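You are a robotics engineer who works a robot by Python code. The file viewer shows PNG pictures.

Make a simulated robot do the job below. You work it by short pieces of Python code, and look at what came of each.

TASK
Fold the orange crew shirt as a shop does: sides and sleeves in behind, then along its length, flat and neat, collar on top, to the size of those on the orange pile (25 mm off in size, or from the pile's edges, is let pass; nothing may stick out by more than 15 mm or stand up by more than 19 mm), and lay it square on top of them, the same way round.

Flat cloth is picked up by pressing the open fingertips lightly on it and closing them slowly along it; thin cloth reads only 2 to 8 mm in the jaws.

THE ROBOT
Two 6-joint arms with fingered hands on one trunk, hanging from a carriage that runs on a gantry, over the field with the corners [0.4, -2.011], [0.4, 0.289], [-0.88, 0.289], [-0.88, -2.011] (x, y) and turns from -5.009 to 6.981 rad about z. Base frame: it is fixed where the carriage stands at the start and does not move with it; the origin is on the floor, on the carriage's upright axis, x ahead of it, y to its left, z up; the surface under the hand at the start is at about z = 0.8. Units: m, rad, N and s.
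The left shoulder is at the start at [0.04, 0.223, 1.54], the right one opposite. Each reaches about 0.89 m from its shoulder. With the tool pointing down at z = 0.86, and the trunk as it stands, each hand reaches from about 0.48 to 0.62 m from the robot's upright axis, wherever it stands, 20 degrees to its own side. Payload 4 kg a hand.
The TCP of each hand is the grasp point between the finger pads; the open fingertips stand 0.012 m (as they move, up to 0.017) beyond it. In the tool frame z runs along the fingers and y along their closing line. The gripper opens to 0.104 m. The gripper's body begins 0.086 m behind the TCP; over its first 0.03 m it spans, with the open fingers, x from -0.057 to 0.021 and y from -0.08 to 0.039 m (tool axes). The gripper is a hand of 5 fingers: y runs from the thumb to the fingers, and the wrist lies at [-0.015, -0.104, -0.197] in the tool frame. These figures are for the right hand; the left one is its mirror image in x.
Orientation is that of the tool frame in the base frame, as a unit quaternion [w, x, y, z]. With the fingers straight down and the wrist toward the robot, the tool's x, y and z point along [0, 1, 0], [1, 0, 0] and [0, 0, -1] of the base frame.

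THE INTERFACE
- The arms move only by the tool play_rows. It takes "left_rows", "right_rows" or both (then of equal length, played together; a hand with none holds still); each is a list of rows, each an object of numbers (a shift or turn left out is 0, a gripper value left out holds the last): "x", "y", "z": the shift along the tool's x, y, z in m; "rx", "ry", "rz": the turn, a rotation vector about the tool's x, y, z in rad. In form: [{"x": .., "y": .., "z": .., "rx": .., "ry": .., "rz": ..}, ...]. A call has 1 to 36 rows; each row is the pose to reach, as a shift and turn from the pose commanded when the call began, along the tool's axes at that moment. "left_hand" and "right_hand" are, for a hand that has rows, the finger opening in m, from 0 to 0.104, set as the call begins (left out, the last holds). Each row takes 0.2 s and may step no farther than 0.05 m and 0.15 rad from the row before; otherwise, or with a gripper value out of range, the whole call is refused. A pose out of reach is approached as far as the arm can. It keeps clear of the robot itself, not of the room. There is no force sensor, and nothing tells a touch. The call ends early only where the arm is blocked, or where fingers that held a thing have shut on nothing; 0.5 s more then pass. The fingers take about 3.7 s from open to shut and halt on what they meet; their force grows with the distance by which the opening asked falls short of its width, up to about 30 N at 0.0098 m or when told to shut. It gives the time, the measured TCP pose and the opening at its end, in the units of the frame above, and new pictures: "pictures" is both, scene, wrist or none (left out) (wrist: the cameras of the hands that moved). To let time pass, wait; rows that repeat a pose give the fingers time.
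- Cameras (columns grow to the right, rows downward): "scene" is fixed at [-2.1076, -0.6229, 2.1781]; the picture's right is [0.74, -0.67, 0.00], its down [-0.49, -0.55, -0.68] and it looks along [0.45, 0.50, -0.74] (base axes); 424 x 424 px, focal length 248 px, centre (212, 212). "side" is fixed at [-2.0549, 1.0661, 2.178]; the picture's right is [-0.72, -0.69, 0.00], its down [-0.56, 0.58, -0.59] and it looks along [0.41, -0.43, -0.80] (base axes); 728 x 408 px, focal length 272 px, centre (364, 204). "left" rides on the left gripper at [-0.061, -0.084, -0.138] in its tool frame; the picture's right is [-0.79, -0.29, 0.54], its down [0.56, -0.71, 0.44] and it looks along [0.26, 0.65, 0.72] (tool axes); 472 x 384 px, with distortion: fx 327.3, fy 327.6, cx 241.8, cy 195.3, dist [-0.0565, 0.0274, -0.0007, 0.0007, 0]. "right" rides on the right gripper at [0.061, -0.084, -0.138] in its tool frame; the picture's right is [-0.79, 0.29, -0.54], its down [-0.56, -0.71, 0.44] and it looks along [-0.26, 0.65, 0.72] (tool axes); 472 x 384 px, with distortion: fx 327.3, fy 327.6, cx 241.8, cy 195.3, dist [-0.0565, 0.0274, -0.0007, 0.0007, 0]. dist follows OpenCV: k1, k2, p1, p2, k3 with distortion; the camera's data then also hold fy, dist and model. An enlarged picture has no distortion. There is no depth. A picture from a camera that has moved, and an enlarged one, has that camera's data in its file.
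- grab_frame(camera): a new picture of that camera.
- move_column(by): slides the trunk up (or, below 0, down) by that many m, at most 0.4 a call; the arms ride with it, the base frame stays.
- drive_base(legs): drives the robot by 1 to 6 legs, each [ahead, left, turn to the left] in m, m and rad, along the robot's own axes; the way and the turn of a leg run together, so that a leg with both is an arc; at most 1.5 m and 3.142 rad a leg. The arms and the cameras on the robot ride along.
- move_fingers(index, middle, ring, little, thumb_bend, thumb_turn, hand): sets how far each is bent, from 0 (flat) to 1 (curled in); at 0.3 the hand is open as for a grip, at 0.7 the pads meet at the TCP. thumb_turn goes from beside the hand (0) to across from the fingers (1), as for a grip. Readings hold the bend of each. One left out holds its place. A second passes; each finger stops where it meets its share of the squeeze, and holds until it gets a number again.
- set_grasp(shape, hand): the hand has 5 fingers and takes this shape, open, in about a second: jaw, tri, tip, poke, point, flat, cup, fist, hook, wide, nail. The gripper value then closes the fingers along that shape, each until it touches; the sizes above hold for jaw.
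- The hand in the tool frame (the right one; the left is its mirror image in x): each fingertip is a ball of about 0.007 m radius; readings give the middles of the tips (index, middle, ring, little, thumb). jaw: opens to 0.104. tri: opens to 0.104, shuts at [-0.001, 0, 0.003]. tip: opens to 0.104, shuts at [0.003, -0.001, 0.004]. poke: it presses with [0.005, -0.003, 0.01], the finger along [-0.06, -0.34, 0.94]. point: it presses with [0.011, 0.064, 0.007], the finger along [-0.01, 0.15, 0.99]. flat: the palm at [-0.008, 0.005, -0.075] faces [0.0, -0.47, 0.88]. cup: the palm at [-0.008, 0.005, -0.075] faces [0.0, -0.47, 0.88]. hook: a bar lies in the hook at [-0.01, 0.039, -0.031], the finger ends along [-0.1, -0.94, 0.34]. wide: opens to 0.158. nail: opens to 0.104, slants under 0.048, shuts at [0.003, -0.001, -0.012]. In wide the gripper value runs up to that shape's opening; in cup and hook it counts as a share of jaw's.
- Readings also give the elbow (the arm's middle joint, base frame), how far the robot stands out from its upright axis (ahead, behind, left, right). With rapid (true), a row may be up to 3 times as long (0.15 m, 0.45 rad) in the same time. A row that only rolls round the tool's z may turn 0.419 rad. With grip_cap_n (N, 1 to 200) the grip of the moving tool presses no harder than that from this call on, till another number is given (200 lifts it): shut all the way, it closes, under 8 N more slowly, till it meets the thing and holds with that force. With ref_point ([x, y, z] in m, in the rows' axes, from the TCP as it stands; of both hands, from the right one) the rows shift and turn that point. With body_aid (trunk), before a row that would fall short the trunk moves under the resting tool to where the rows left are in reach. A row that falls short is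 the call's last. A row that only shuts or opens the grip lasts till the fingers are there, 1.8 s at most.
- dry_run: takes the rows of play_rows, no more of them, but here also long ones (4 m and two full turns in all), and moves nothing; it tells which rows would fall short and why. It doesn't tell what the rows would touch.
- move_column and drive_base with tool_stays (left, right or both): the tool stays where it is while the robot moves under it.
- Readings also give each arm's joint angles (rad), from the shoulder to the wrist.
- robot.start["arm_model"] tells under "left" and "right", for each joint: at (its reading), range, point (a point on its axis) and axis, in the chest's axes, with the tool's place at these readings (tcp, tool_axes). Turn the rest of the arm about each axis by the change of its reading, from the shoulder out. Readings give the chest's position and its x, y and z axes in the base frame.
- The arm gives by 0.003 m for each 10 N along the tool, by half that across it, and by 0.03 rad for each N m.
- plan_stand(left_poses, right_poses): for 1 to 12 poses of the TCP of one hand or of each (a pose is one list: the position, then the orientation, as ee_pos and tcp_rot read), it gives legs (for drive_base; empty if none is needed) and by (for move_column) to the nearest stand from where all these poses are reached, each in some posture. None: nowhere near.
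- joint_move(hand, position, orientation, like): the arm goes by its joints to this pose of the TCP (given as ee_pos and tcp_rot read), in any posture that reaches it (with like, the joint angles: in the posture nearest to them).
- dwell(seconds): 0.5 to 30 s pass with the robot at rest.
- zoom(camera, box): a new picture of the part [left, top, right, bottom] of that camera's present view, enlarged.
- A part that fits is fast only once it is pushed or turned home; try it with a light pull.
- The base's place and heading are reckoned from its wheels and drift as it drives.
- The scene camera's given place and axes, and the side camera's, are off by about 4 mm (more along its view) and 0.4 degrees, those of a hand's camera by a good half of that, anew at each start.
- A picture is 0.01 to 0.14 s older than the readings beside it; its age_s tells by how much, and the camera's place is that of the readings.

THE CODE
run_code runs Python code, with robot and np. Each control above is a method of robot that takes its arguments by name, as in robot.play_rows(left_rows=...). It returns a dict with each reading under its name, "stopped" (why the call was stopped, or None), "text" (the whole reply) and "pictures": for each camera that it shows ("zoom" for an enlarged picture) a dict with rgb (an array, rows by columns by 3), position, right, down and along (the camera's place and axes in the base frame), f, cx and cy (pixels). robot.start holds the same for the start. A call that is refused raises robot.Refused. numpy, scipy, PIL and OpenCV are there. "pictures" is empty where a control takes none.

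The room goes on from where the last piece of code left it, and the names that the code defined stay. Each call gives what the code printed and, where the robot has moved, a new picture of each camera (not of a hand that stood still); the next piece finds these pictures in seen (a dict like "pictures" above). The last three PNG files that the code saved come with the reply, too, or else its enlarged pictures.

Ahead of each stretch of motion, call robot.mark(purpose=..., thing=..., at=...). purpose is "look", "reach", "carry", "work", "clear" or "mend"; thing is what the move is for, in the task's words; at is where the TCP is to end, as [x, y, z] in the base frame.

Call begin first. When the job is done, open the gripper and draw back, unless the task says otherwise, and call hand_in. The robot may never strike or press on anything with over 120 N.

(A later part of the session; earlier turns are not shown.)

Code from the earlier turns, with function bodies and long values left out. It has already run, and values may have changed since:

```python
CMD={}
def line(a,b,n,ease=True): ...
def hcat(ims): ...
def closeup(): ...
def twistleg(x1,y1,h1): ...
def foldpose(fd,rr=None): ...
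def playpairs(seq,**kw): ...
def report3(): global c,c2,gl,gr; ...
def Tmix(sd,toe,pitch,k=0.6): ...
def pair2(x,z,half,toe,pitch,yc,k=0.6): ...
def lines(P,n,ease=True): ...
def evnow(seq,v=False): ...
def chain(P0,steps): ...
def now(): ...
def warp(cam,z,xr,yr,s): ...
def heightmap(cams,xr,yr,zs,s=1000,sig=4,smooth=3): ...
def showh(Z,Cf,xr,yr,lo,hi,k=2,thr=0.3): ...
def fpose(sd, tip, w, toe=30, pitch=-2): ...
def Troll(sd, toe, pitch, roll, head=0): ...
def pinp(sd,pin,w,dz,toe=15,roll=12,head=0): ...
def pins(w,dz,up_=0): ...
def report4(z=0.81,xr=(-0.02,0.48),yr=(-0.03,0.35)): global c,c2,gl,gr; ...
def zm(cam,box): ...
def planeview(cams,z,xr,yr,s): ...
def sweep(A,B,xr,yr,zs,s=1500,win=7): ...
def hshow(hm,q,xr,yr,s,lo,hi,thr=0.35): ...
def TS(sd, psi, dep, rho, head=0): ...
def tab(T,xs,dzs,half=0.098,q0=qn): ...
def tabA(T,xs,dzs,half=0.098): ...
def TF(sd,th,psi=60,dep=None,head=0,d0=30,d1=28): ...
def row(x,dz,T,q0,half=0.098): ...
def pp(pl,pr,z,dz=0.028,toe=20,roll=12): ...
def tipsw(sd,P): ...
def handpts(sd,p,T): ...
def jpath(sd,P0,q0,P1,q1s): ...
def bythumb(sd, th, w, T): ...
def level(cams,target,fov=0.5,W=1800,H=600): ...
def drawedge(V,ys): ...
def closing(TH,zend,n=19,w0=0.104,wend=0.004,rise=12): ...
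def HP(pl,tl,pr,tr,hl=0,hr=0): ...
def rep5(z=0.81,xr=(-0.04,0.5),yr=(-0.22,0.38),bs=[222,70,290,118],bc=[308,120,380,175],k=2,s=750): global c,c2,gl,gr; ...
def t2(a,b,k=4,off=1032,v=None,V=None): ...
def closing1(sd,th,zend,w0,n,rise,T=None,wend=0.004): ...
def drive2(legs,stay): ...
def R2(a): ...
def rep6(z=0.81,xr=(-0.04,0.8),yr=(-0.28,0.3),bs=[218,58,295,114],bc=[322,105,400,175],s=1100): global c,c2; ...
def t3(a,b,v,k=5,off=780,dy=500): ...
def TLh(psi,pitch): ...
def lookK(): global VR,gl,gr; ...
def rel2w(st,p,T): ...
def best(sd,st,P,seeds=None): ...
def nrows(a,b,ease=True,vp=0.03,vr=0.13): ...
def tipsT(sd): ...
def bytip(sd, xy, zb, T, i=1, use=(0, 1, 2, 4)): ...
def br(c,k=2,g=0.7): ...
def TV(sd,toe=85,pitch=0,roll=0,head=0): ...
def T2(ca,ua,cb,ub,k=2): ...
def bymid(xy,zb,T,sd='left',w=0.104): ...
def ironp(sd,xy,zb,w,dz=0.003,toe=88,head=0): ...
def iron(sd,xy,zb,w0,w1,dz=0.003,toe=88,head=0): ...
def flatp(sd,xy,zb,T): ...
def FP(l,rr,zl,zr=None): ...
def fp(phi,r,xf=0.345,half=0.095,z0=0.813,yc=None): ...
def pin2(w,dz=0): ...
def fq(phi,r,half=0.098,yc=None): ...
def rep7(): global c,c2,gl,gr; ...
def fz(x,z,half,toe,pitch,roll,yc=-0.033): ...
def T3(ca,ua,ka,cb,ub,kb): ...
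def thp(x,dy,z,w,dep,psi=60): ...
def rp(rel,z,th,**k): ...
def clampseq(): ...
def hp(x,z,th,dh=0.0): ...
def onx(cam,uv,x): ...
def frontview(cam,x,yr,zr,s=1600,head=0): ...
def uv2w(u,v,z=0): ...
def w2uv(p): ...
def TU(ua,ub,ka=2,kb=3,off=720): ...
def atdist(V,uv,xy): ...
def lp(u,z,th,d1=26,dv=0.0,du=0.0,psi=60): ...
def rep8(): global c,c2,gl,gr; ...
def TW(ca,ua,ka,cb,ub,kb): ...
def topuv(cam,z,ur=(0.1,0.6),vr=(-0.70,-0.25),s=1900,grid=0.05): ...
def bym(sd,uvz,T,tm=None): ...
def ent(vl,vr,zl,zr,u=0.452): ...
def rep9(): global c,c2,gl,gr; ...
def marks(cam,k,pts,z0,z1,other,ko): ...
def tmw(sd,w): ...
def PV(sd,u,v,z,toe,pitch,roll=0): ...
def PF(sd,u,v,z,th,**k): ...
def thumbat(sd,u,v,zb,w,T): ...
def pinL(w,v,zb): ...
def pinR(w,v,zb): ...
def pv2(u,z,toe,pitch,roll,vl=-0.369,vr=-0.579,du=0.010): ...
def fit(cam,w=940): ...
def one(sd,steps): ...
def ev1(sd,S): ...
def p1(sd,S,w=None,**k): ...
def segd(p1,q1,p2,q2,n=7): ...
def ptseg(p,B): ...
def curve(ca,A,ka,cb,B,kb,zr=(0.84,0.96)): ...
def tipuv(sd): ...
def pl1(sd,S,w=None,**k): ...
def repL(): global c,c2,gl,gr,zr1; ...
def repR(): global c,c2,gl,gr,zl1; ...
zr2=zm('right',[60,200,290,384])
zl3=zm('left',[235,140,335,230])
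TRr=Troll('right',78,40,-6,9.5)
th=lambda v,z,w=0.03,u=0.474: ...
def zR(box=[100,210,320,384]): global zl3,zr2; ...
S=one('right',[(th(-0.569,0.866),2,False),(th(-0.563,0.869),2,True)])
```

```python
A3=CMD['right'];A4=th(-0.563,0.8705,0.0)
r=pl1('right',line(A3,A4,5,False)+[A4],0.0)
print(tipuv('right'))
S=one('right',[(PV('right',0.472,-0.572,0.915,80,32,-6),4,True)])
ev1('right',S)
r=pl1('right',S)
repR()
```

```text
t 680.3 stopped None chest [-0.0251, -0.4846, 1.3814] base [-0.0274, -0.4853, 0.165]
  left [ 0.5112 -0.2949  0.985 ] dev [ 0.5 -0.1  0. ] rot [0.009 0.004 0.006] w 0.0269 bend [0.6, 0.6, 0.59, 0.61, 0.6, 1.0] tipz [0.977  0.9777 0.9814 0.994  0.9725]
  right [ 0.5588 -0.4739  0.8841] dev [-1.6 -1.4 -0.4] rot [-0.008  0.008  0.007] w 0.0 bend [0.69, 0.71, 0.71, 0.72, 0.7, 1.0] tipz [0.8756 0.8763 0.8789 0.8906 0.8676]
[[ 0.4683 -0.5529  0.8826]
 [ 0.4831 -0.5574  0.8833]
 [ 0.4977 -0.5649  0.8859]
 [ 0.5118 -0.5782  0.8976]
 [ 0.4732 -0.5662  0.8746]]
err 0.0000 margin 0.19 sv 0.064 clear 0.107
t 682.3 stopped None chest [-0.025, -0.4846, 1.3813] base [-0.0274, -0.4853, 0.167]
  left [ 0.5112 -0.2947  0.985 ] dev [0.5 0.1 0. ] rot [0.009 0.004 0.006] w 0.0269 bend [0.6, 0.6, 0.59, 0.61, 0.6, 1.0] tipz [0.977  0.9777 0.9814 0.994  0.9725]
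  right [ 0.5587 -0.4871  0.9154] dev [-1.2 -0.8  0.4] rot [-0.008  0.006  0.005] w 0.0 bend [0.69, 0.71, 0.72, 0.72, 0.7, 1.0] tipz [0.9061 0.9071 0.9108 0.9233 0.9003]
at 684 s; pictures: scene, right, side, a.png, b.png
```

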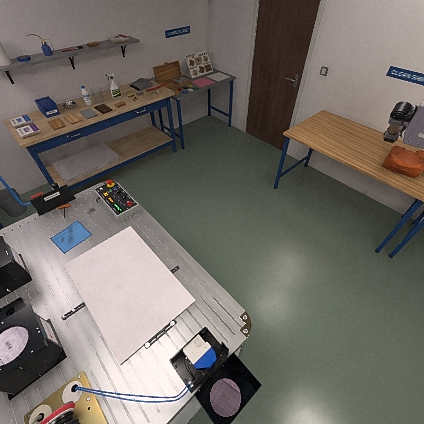

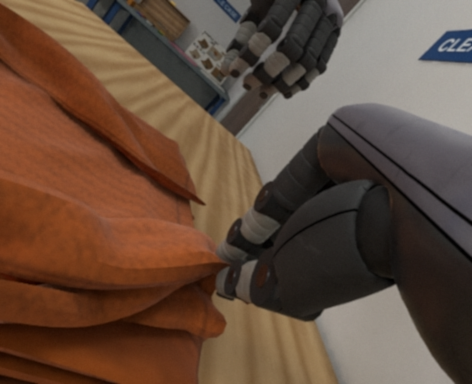

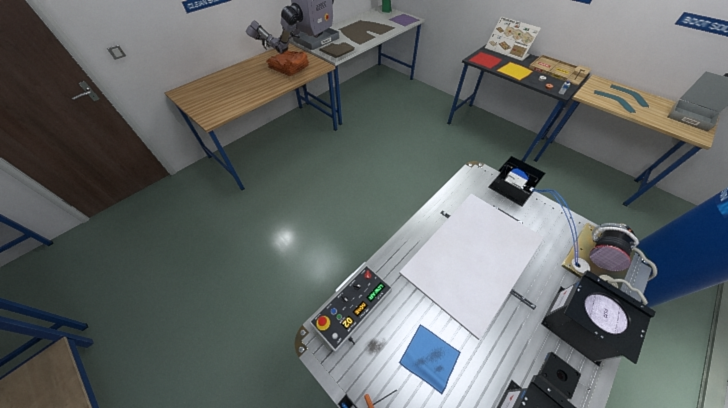

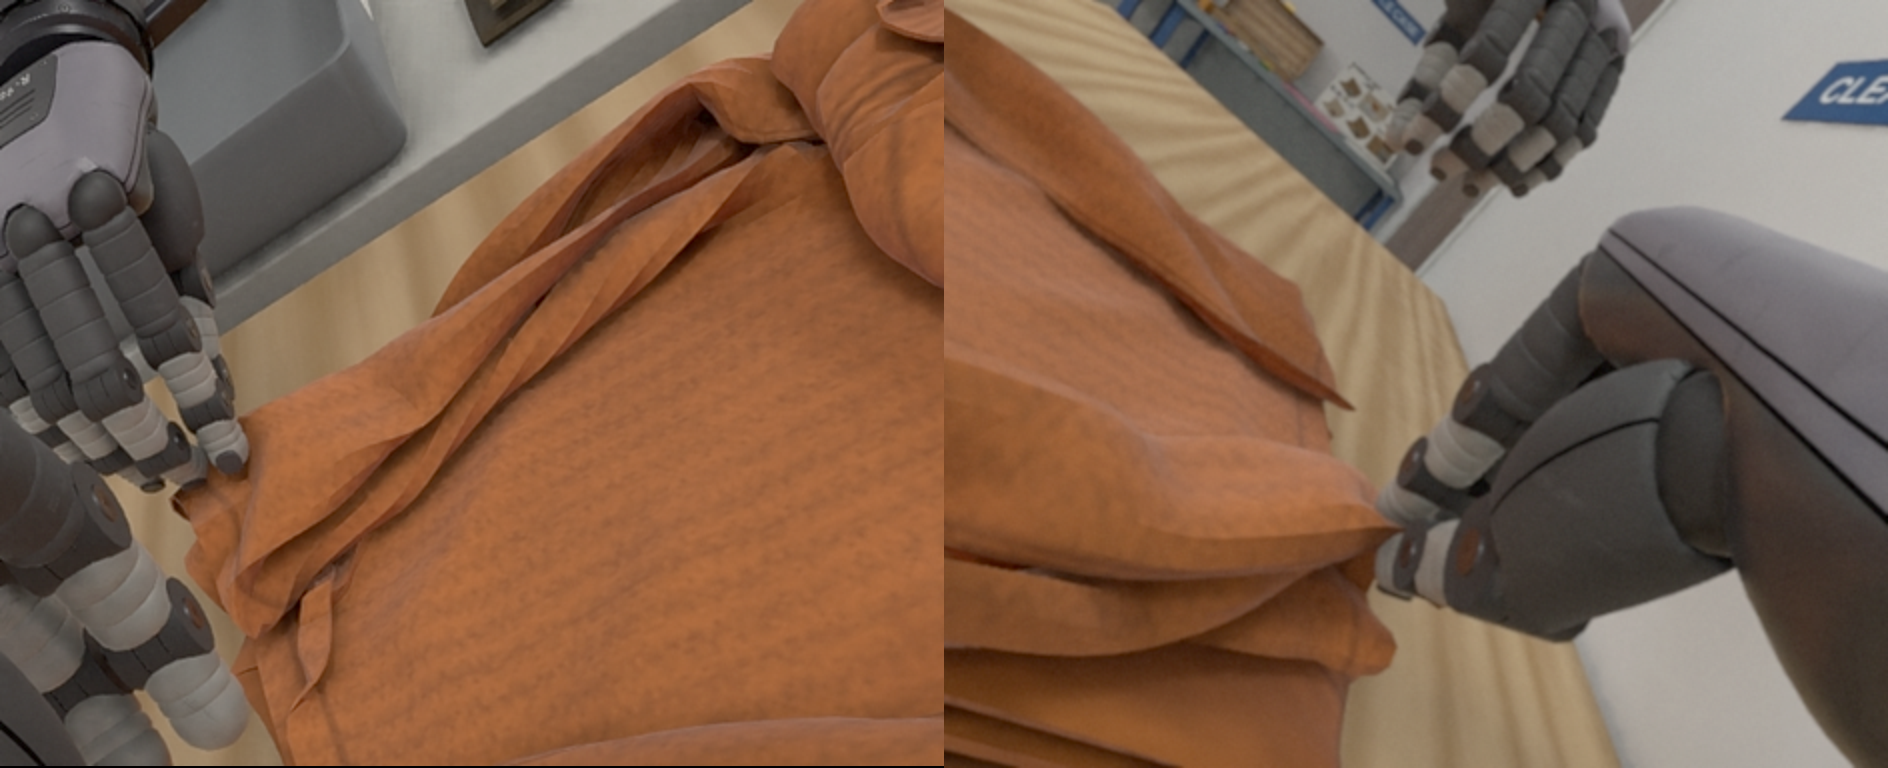

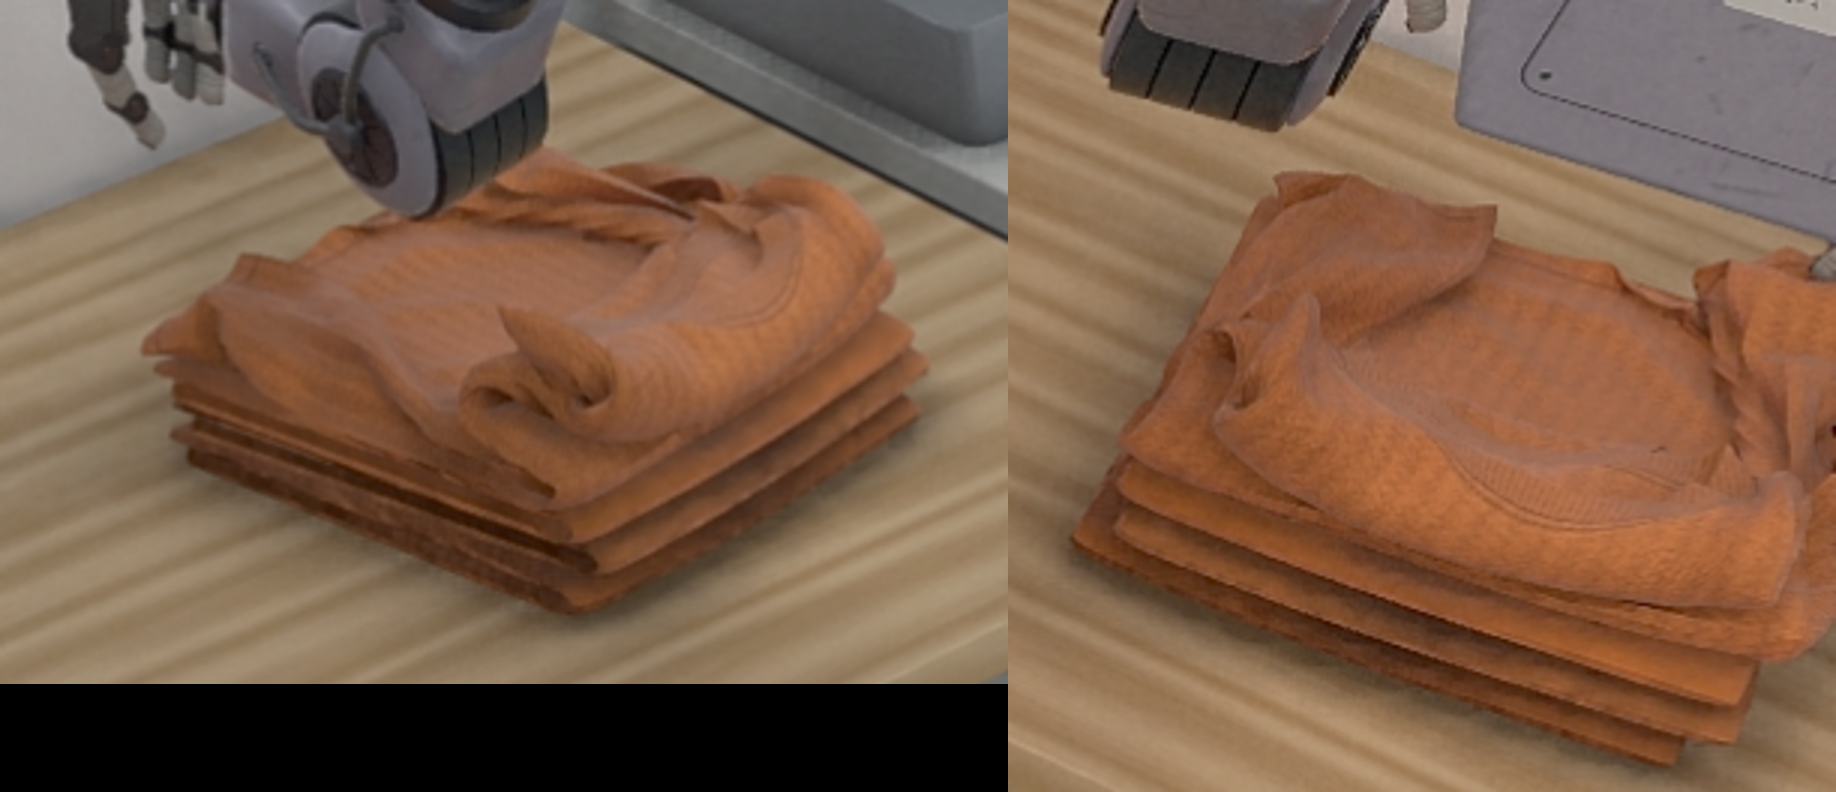

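```python
S=one('right',[(PV('right',0.467,-0.592,0.942,82,26,-10),3,False),(PV('right',0.455,-0.618,0.968,84,22,-15),4,True)])
ev1('right',S)
r=pl1('right',S)
repR()
```

```text
err 0.0000 margin 0.19 sv 0.095 clear 0.110
t 685.6 stopped None chest [-0.0251, -0.4847, 1.3814] base [-0.0274, -0.4853, 0.167]
  left [ 0.5111 -0.2949  0.985 ] dev [ 0.4 -0.1  0. ] rot [0.009 0.004 0.006] w 0.0269 bend [0.6, 0.6, 0.59, 0.61, 0.6, 1.0] tipz [0.977  0.9777 0.9814 0.994  0.9725]
  right [ 0.5493 -0.535   0.9687] dev [-1.5 -0.6  0.7] rot [-0.003  0.004  0.005] w 0.0 bend [0.69, 0.71, 0.72, 0.72, 0.7, 1.0] tipz [0.9585 0.9611 0.968  0.9837 0.9548]
at 686 s; pictures: scene, right, side, a.png, b.png
```

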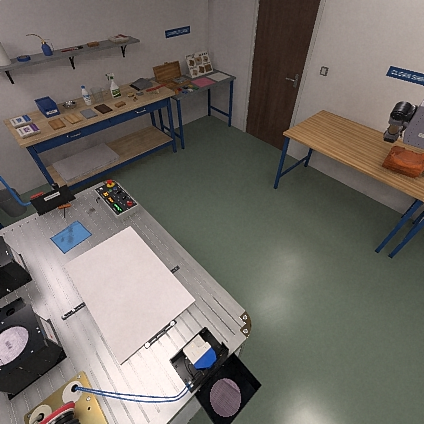

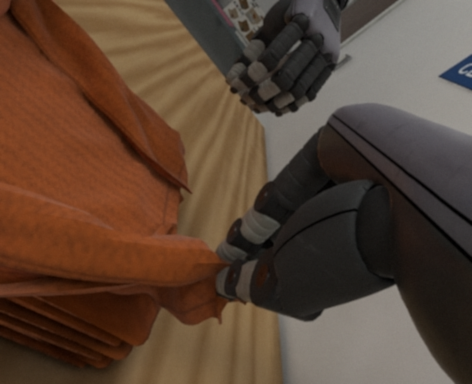

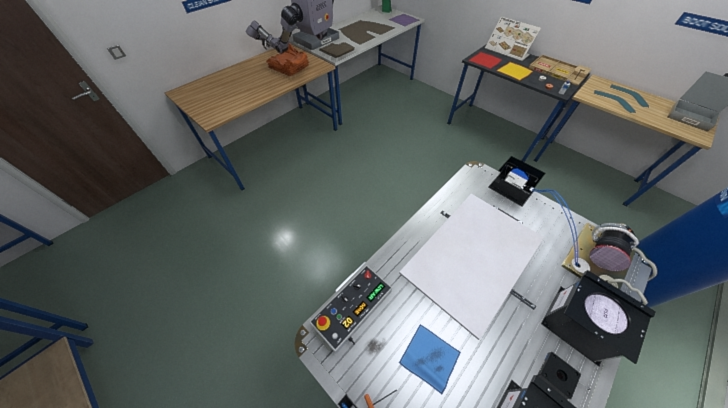

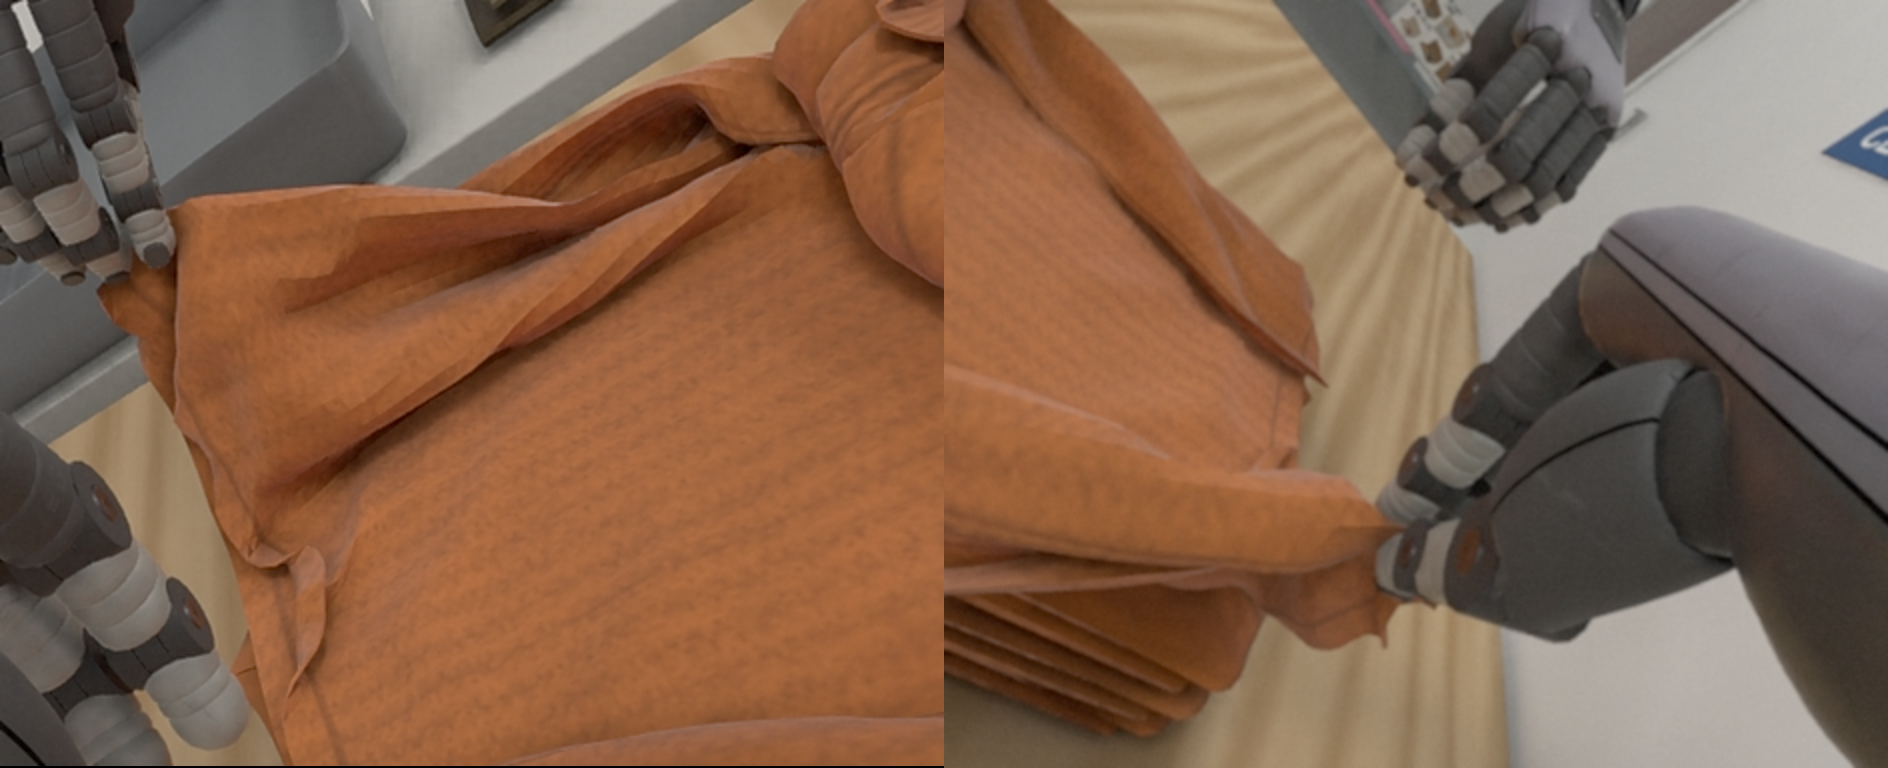

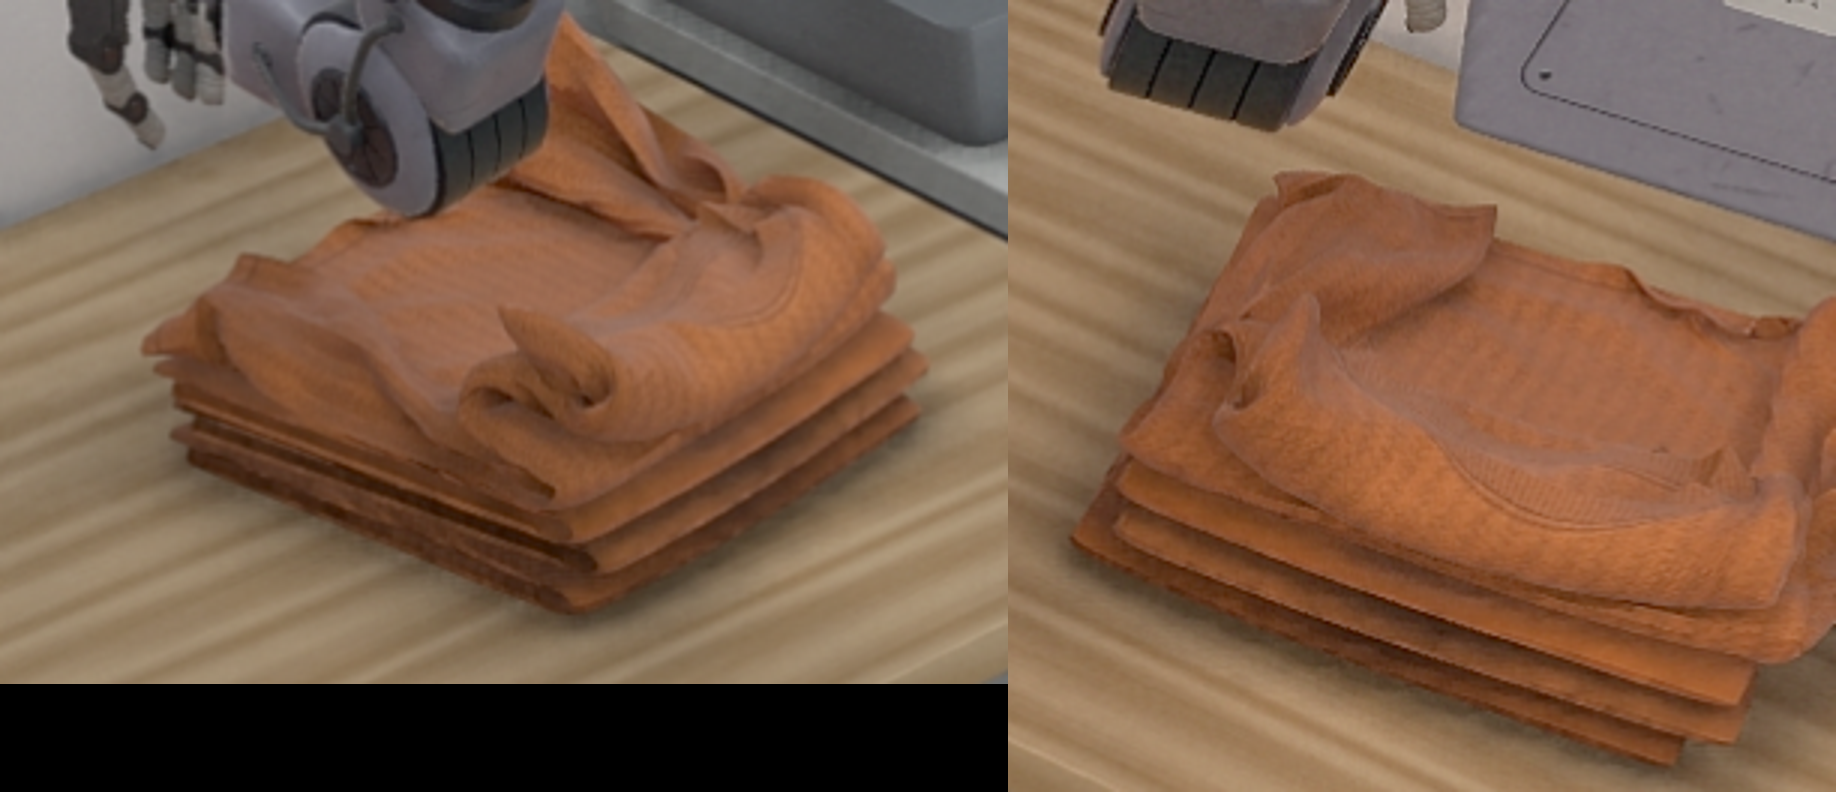

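```python
zl3=zm('left',[235,130,325,210]);zl4=zm('left',[320,10,430,100]);hcat([br(zl3,2),br(zl4,2)]).save('a.png');zs=zm('scene',[404,146,424,166]);zs2=zm('side',[284,48,306,62]);hcat([br(zs,2),br(zs2,1)]).save('b.png')
```

```text
at 686 s; pictures: a.png, b.png
```

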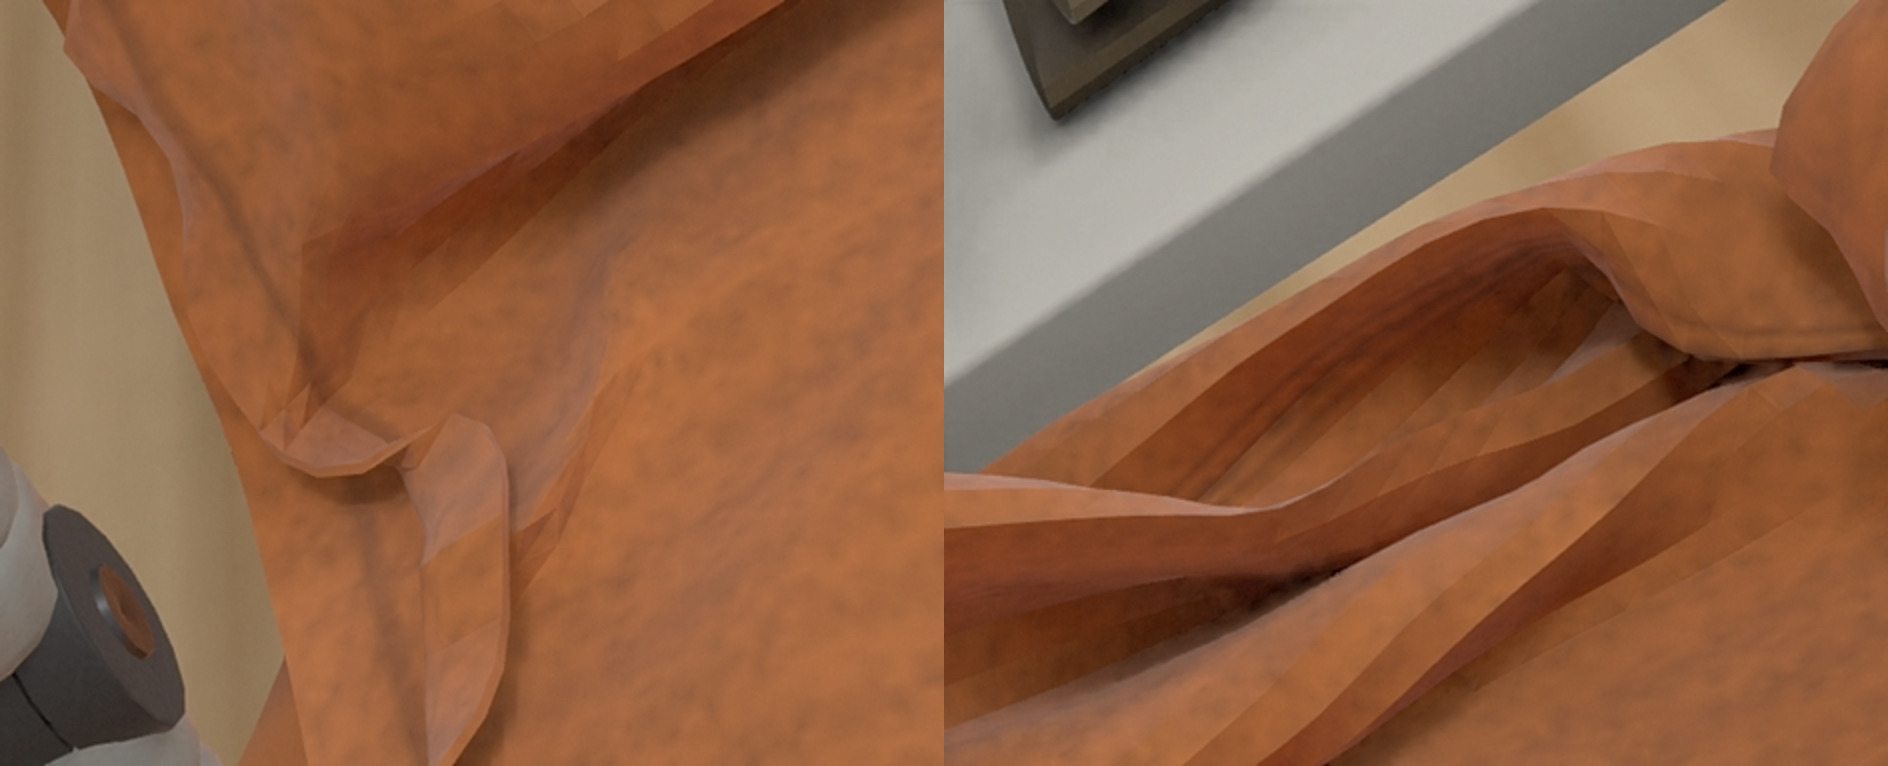

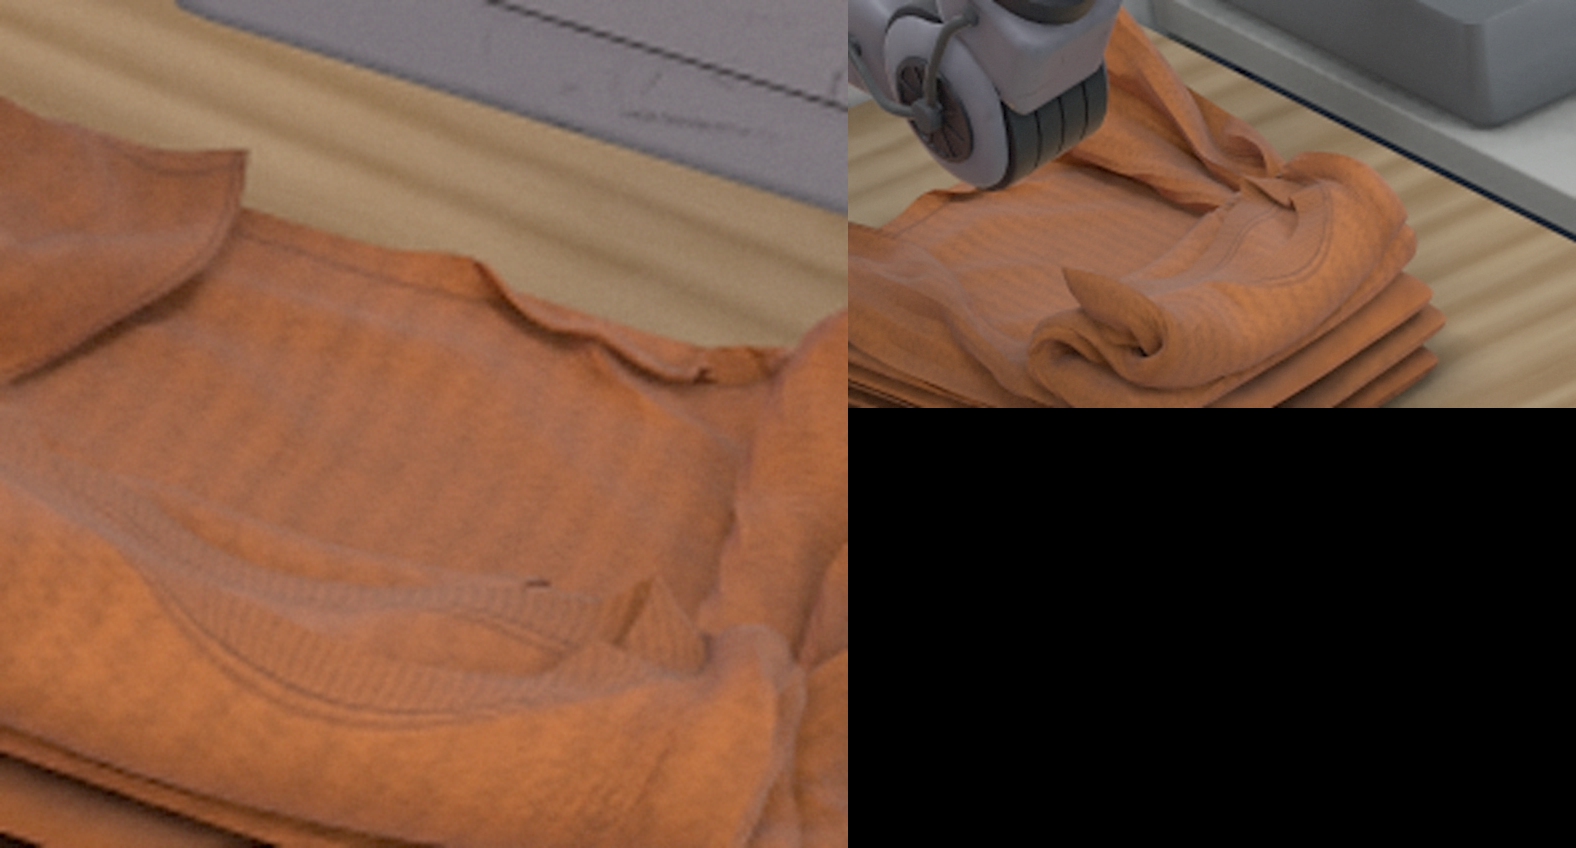

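```python
S=one('right',[(PV('right',0.470,-0.605,0.972,85,14,-15),3,False),(PV('right',0.478,-0.560,0.966,86,6,-15),4,True)])
ev1('right',S)
r=pl1('right',S)
repR()
```

```text
err 0.0000 margin 0.09 sv 0.127 clear 0.074
t 687.7 stopped None chest [-0.0251, -0.4847, 1.3814] base [-0.0274, -0.4853, 0.165]
  left [ 0.5112 -0.2951  0.985 ] dev [ 0.5 -0.3  0. ] rot [0.009 0.004 0.006] w 0.0269 bend [0.6, 0.6, 0.59, 0.61, 0.6, 1.0] tipz [0.977  0.9777 0.9814 0.994  0.9725]
  right [ 0.5622 -0.4741  0.9655] dev [-1.7 -0.7 -0.5] rot [-0.007  0.009  0.004] w 0.0 bend [0.69, 0.71, 0.72, 0.72, 0.7, 1.0] tipz [0.9538 0.957  0.9648 0.9817 0.9538]
at 688 s; pictures: scene, right, side, a.png, b.png
```

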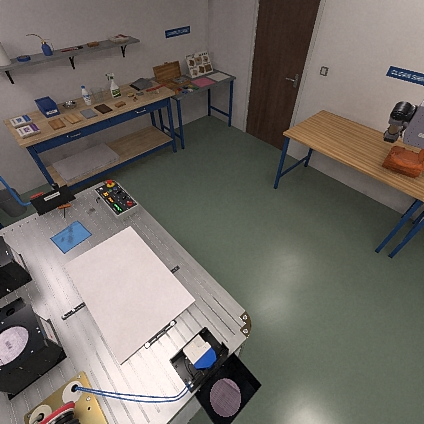

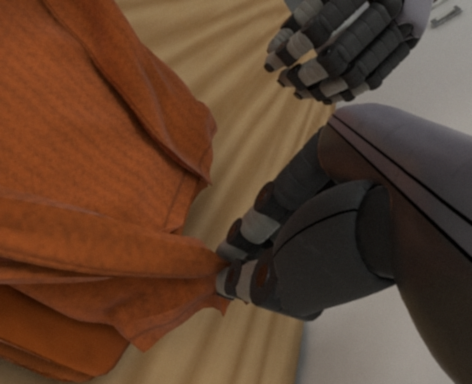

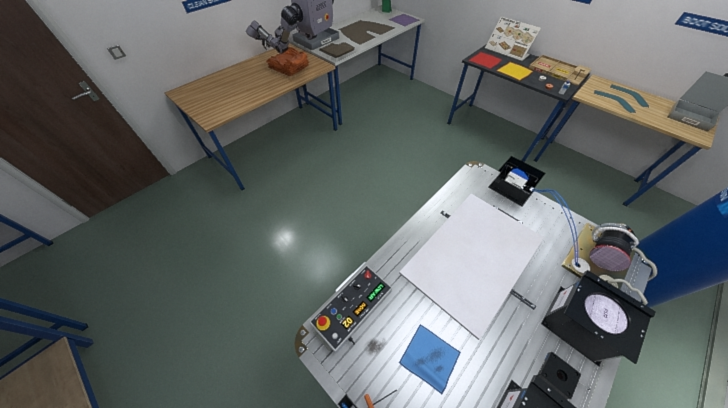

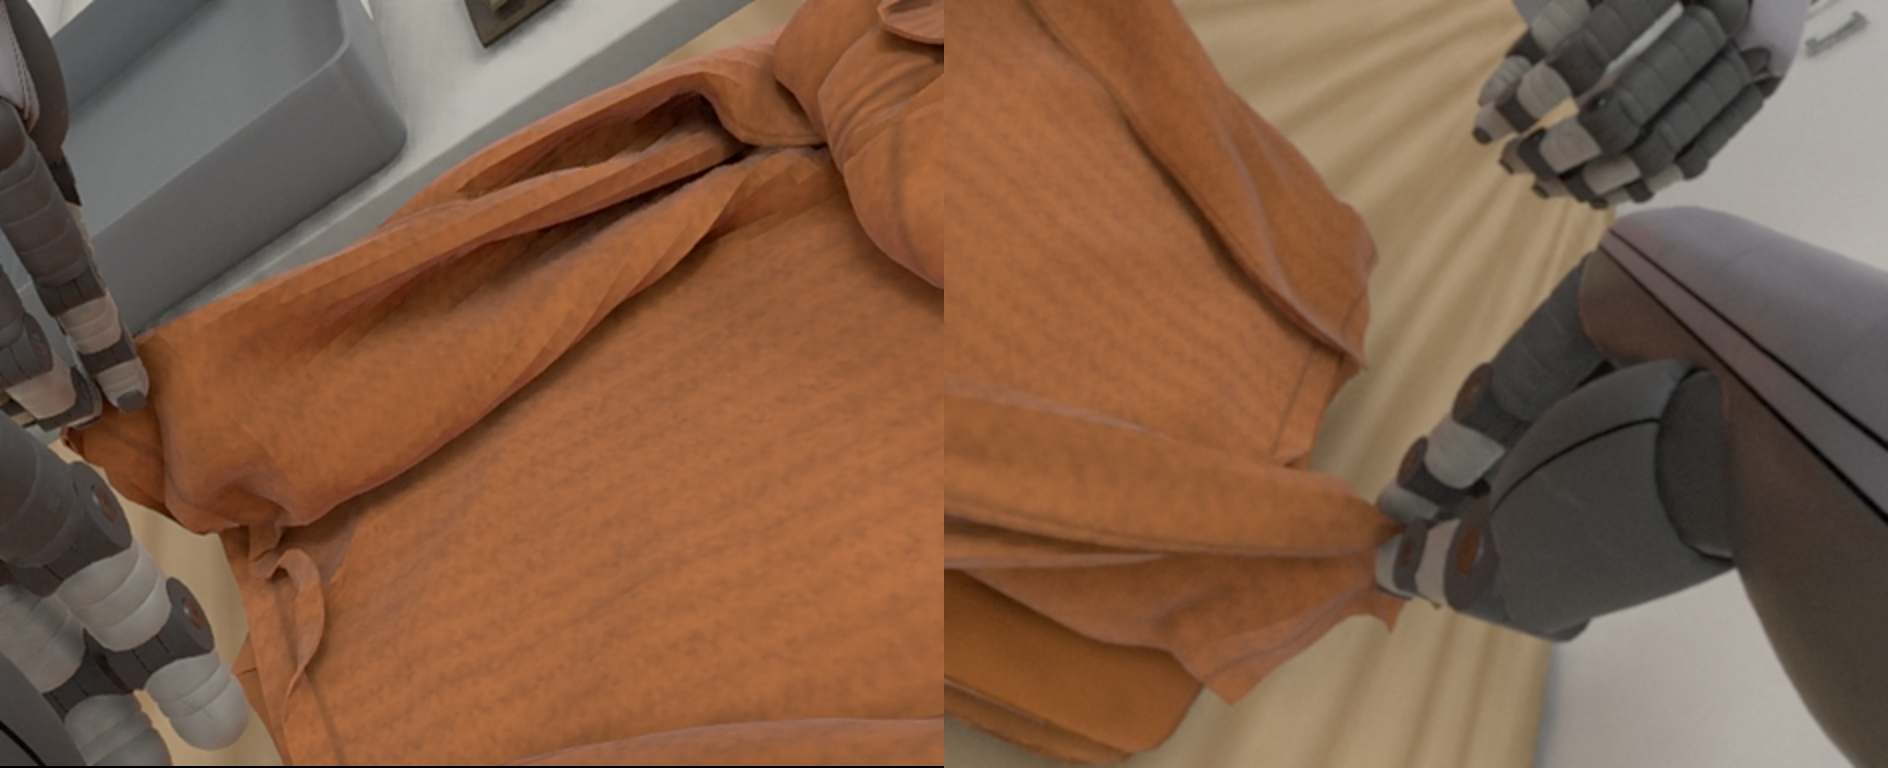

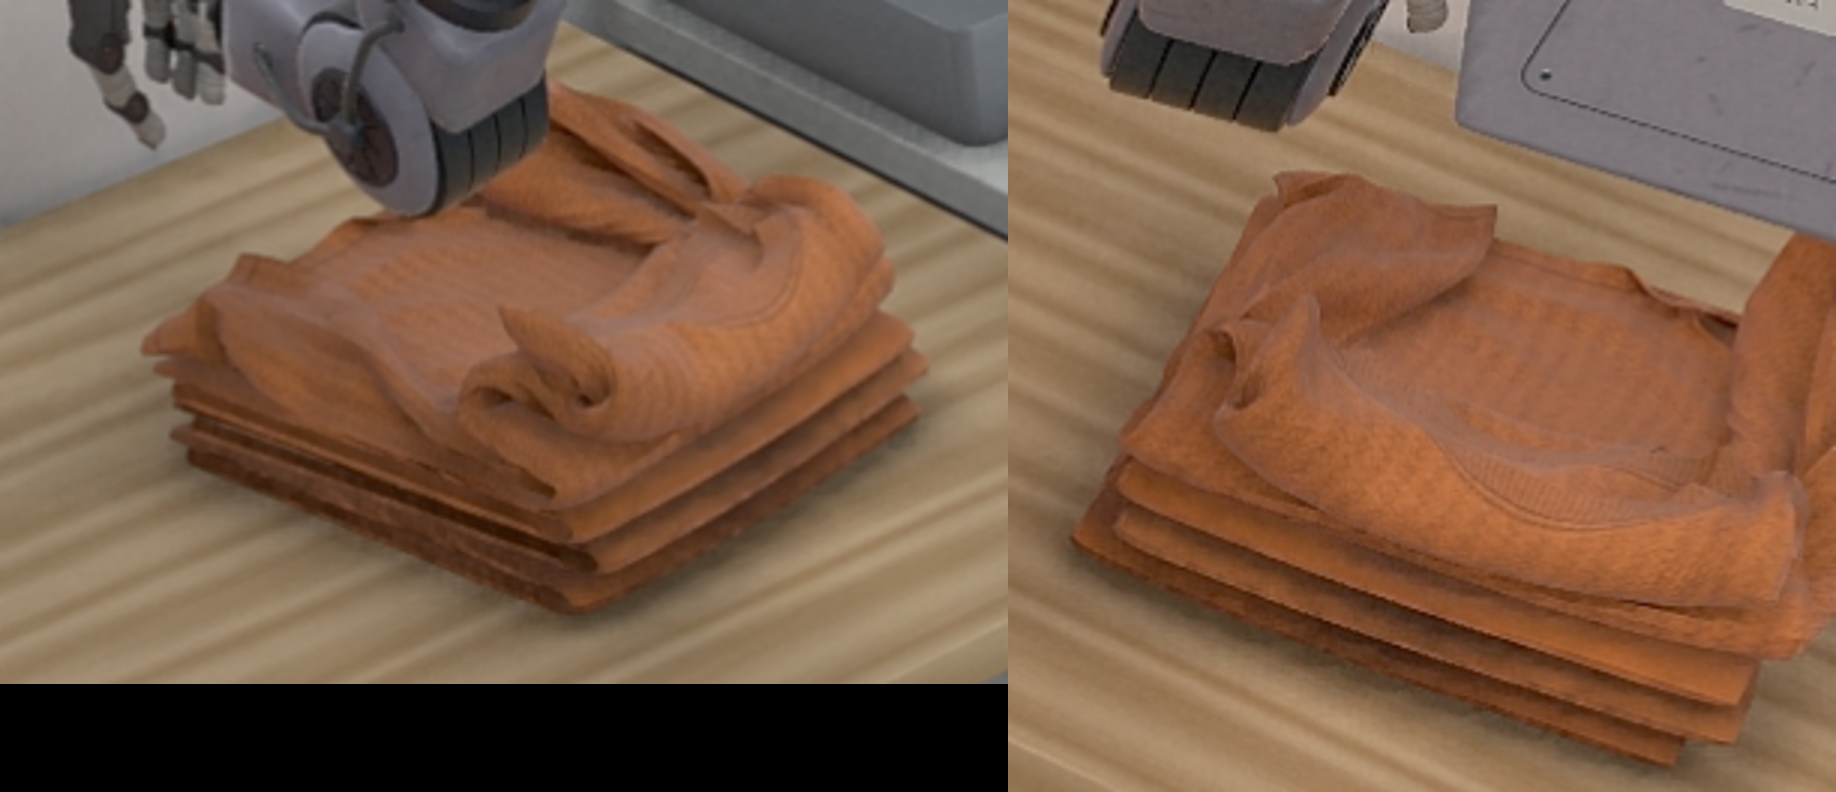

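```python
S=one('right',[(PV('right',0.470,-0.610,0.970,85,14,-12),3,False),(PV('right',0.466,-0.638,0.950,84,22,-10),3,True)])
ev1('right',S)
r=pl1('right',S)
repR()
```

```text
err 0.0000 margin 0.16 sv 0.109 clear 0.091
t 689.4 stopped None chest [-0.0251, -0.4846, 1.3814] base [-0.0274, -0.4853, 0.167]
  left [ 0.511  -0.2948  0.9849] dev [ 0.3 -0.  -0.1] rot [0.009 0.004 0.006] w 0.0269 bend [0.6, 0.6, 0.59, 0.61, 0.6, 1.0] tipz [0.9769 0.9776 0.9813 0.9939 0.9724]
  right [ 0.5636 -0.5536  0.95  ] dev [-1.3 -1.3  0. ] rot [-0.01   0.     0.005] w 0.0 bend [0.69, 0.71, 0.72, 0.72, 0.7, 1.0] tipz [0.9402 0.9416 0.9473 0.962  0.9361]
at 689 s; pictures: scene, right, side, a.png, b.png
```

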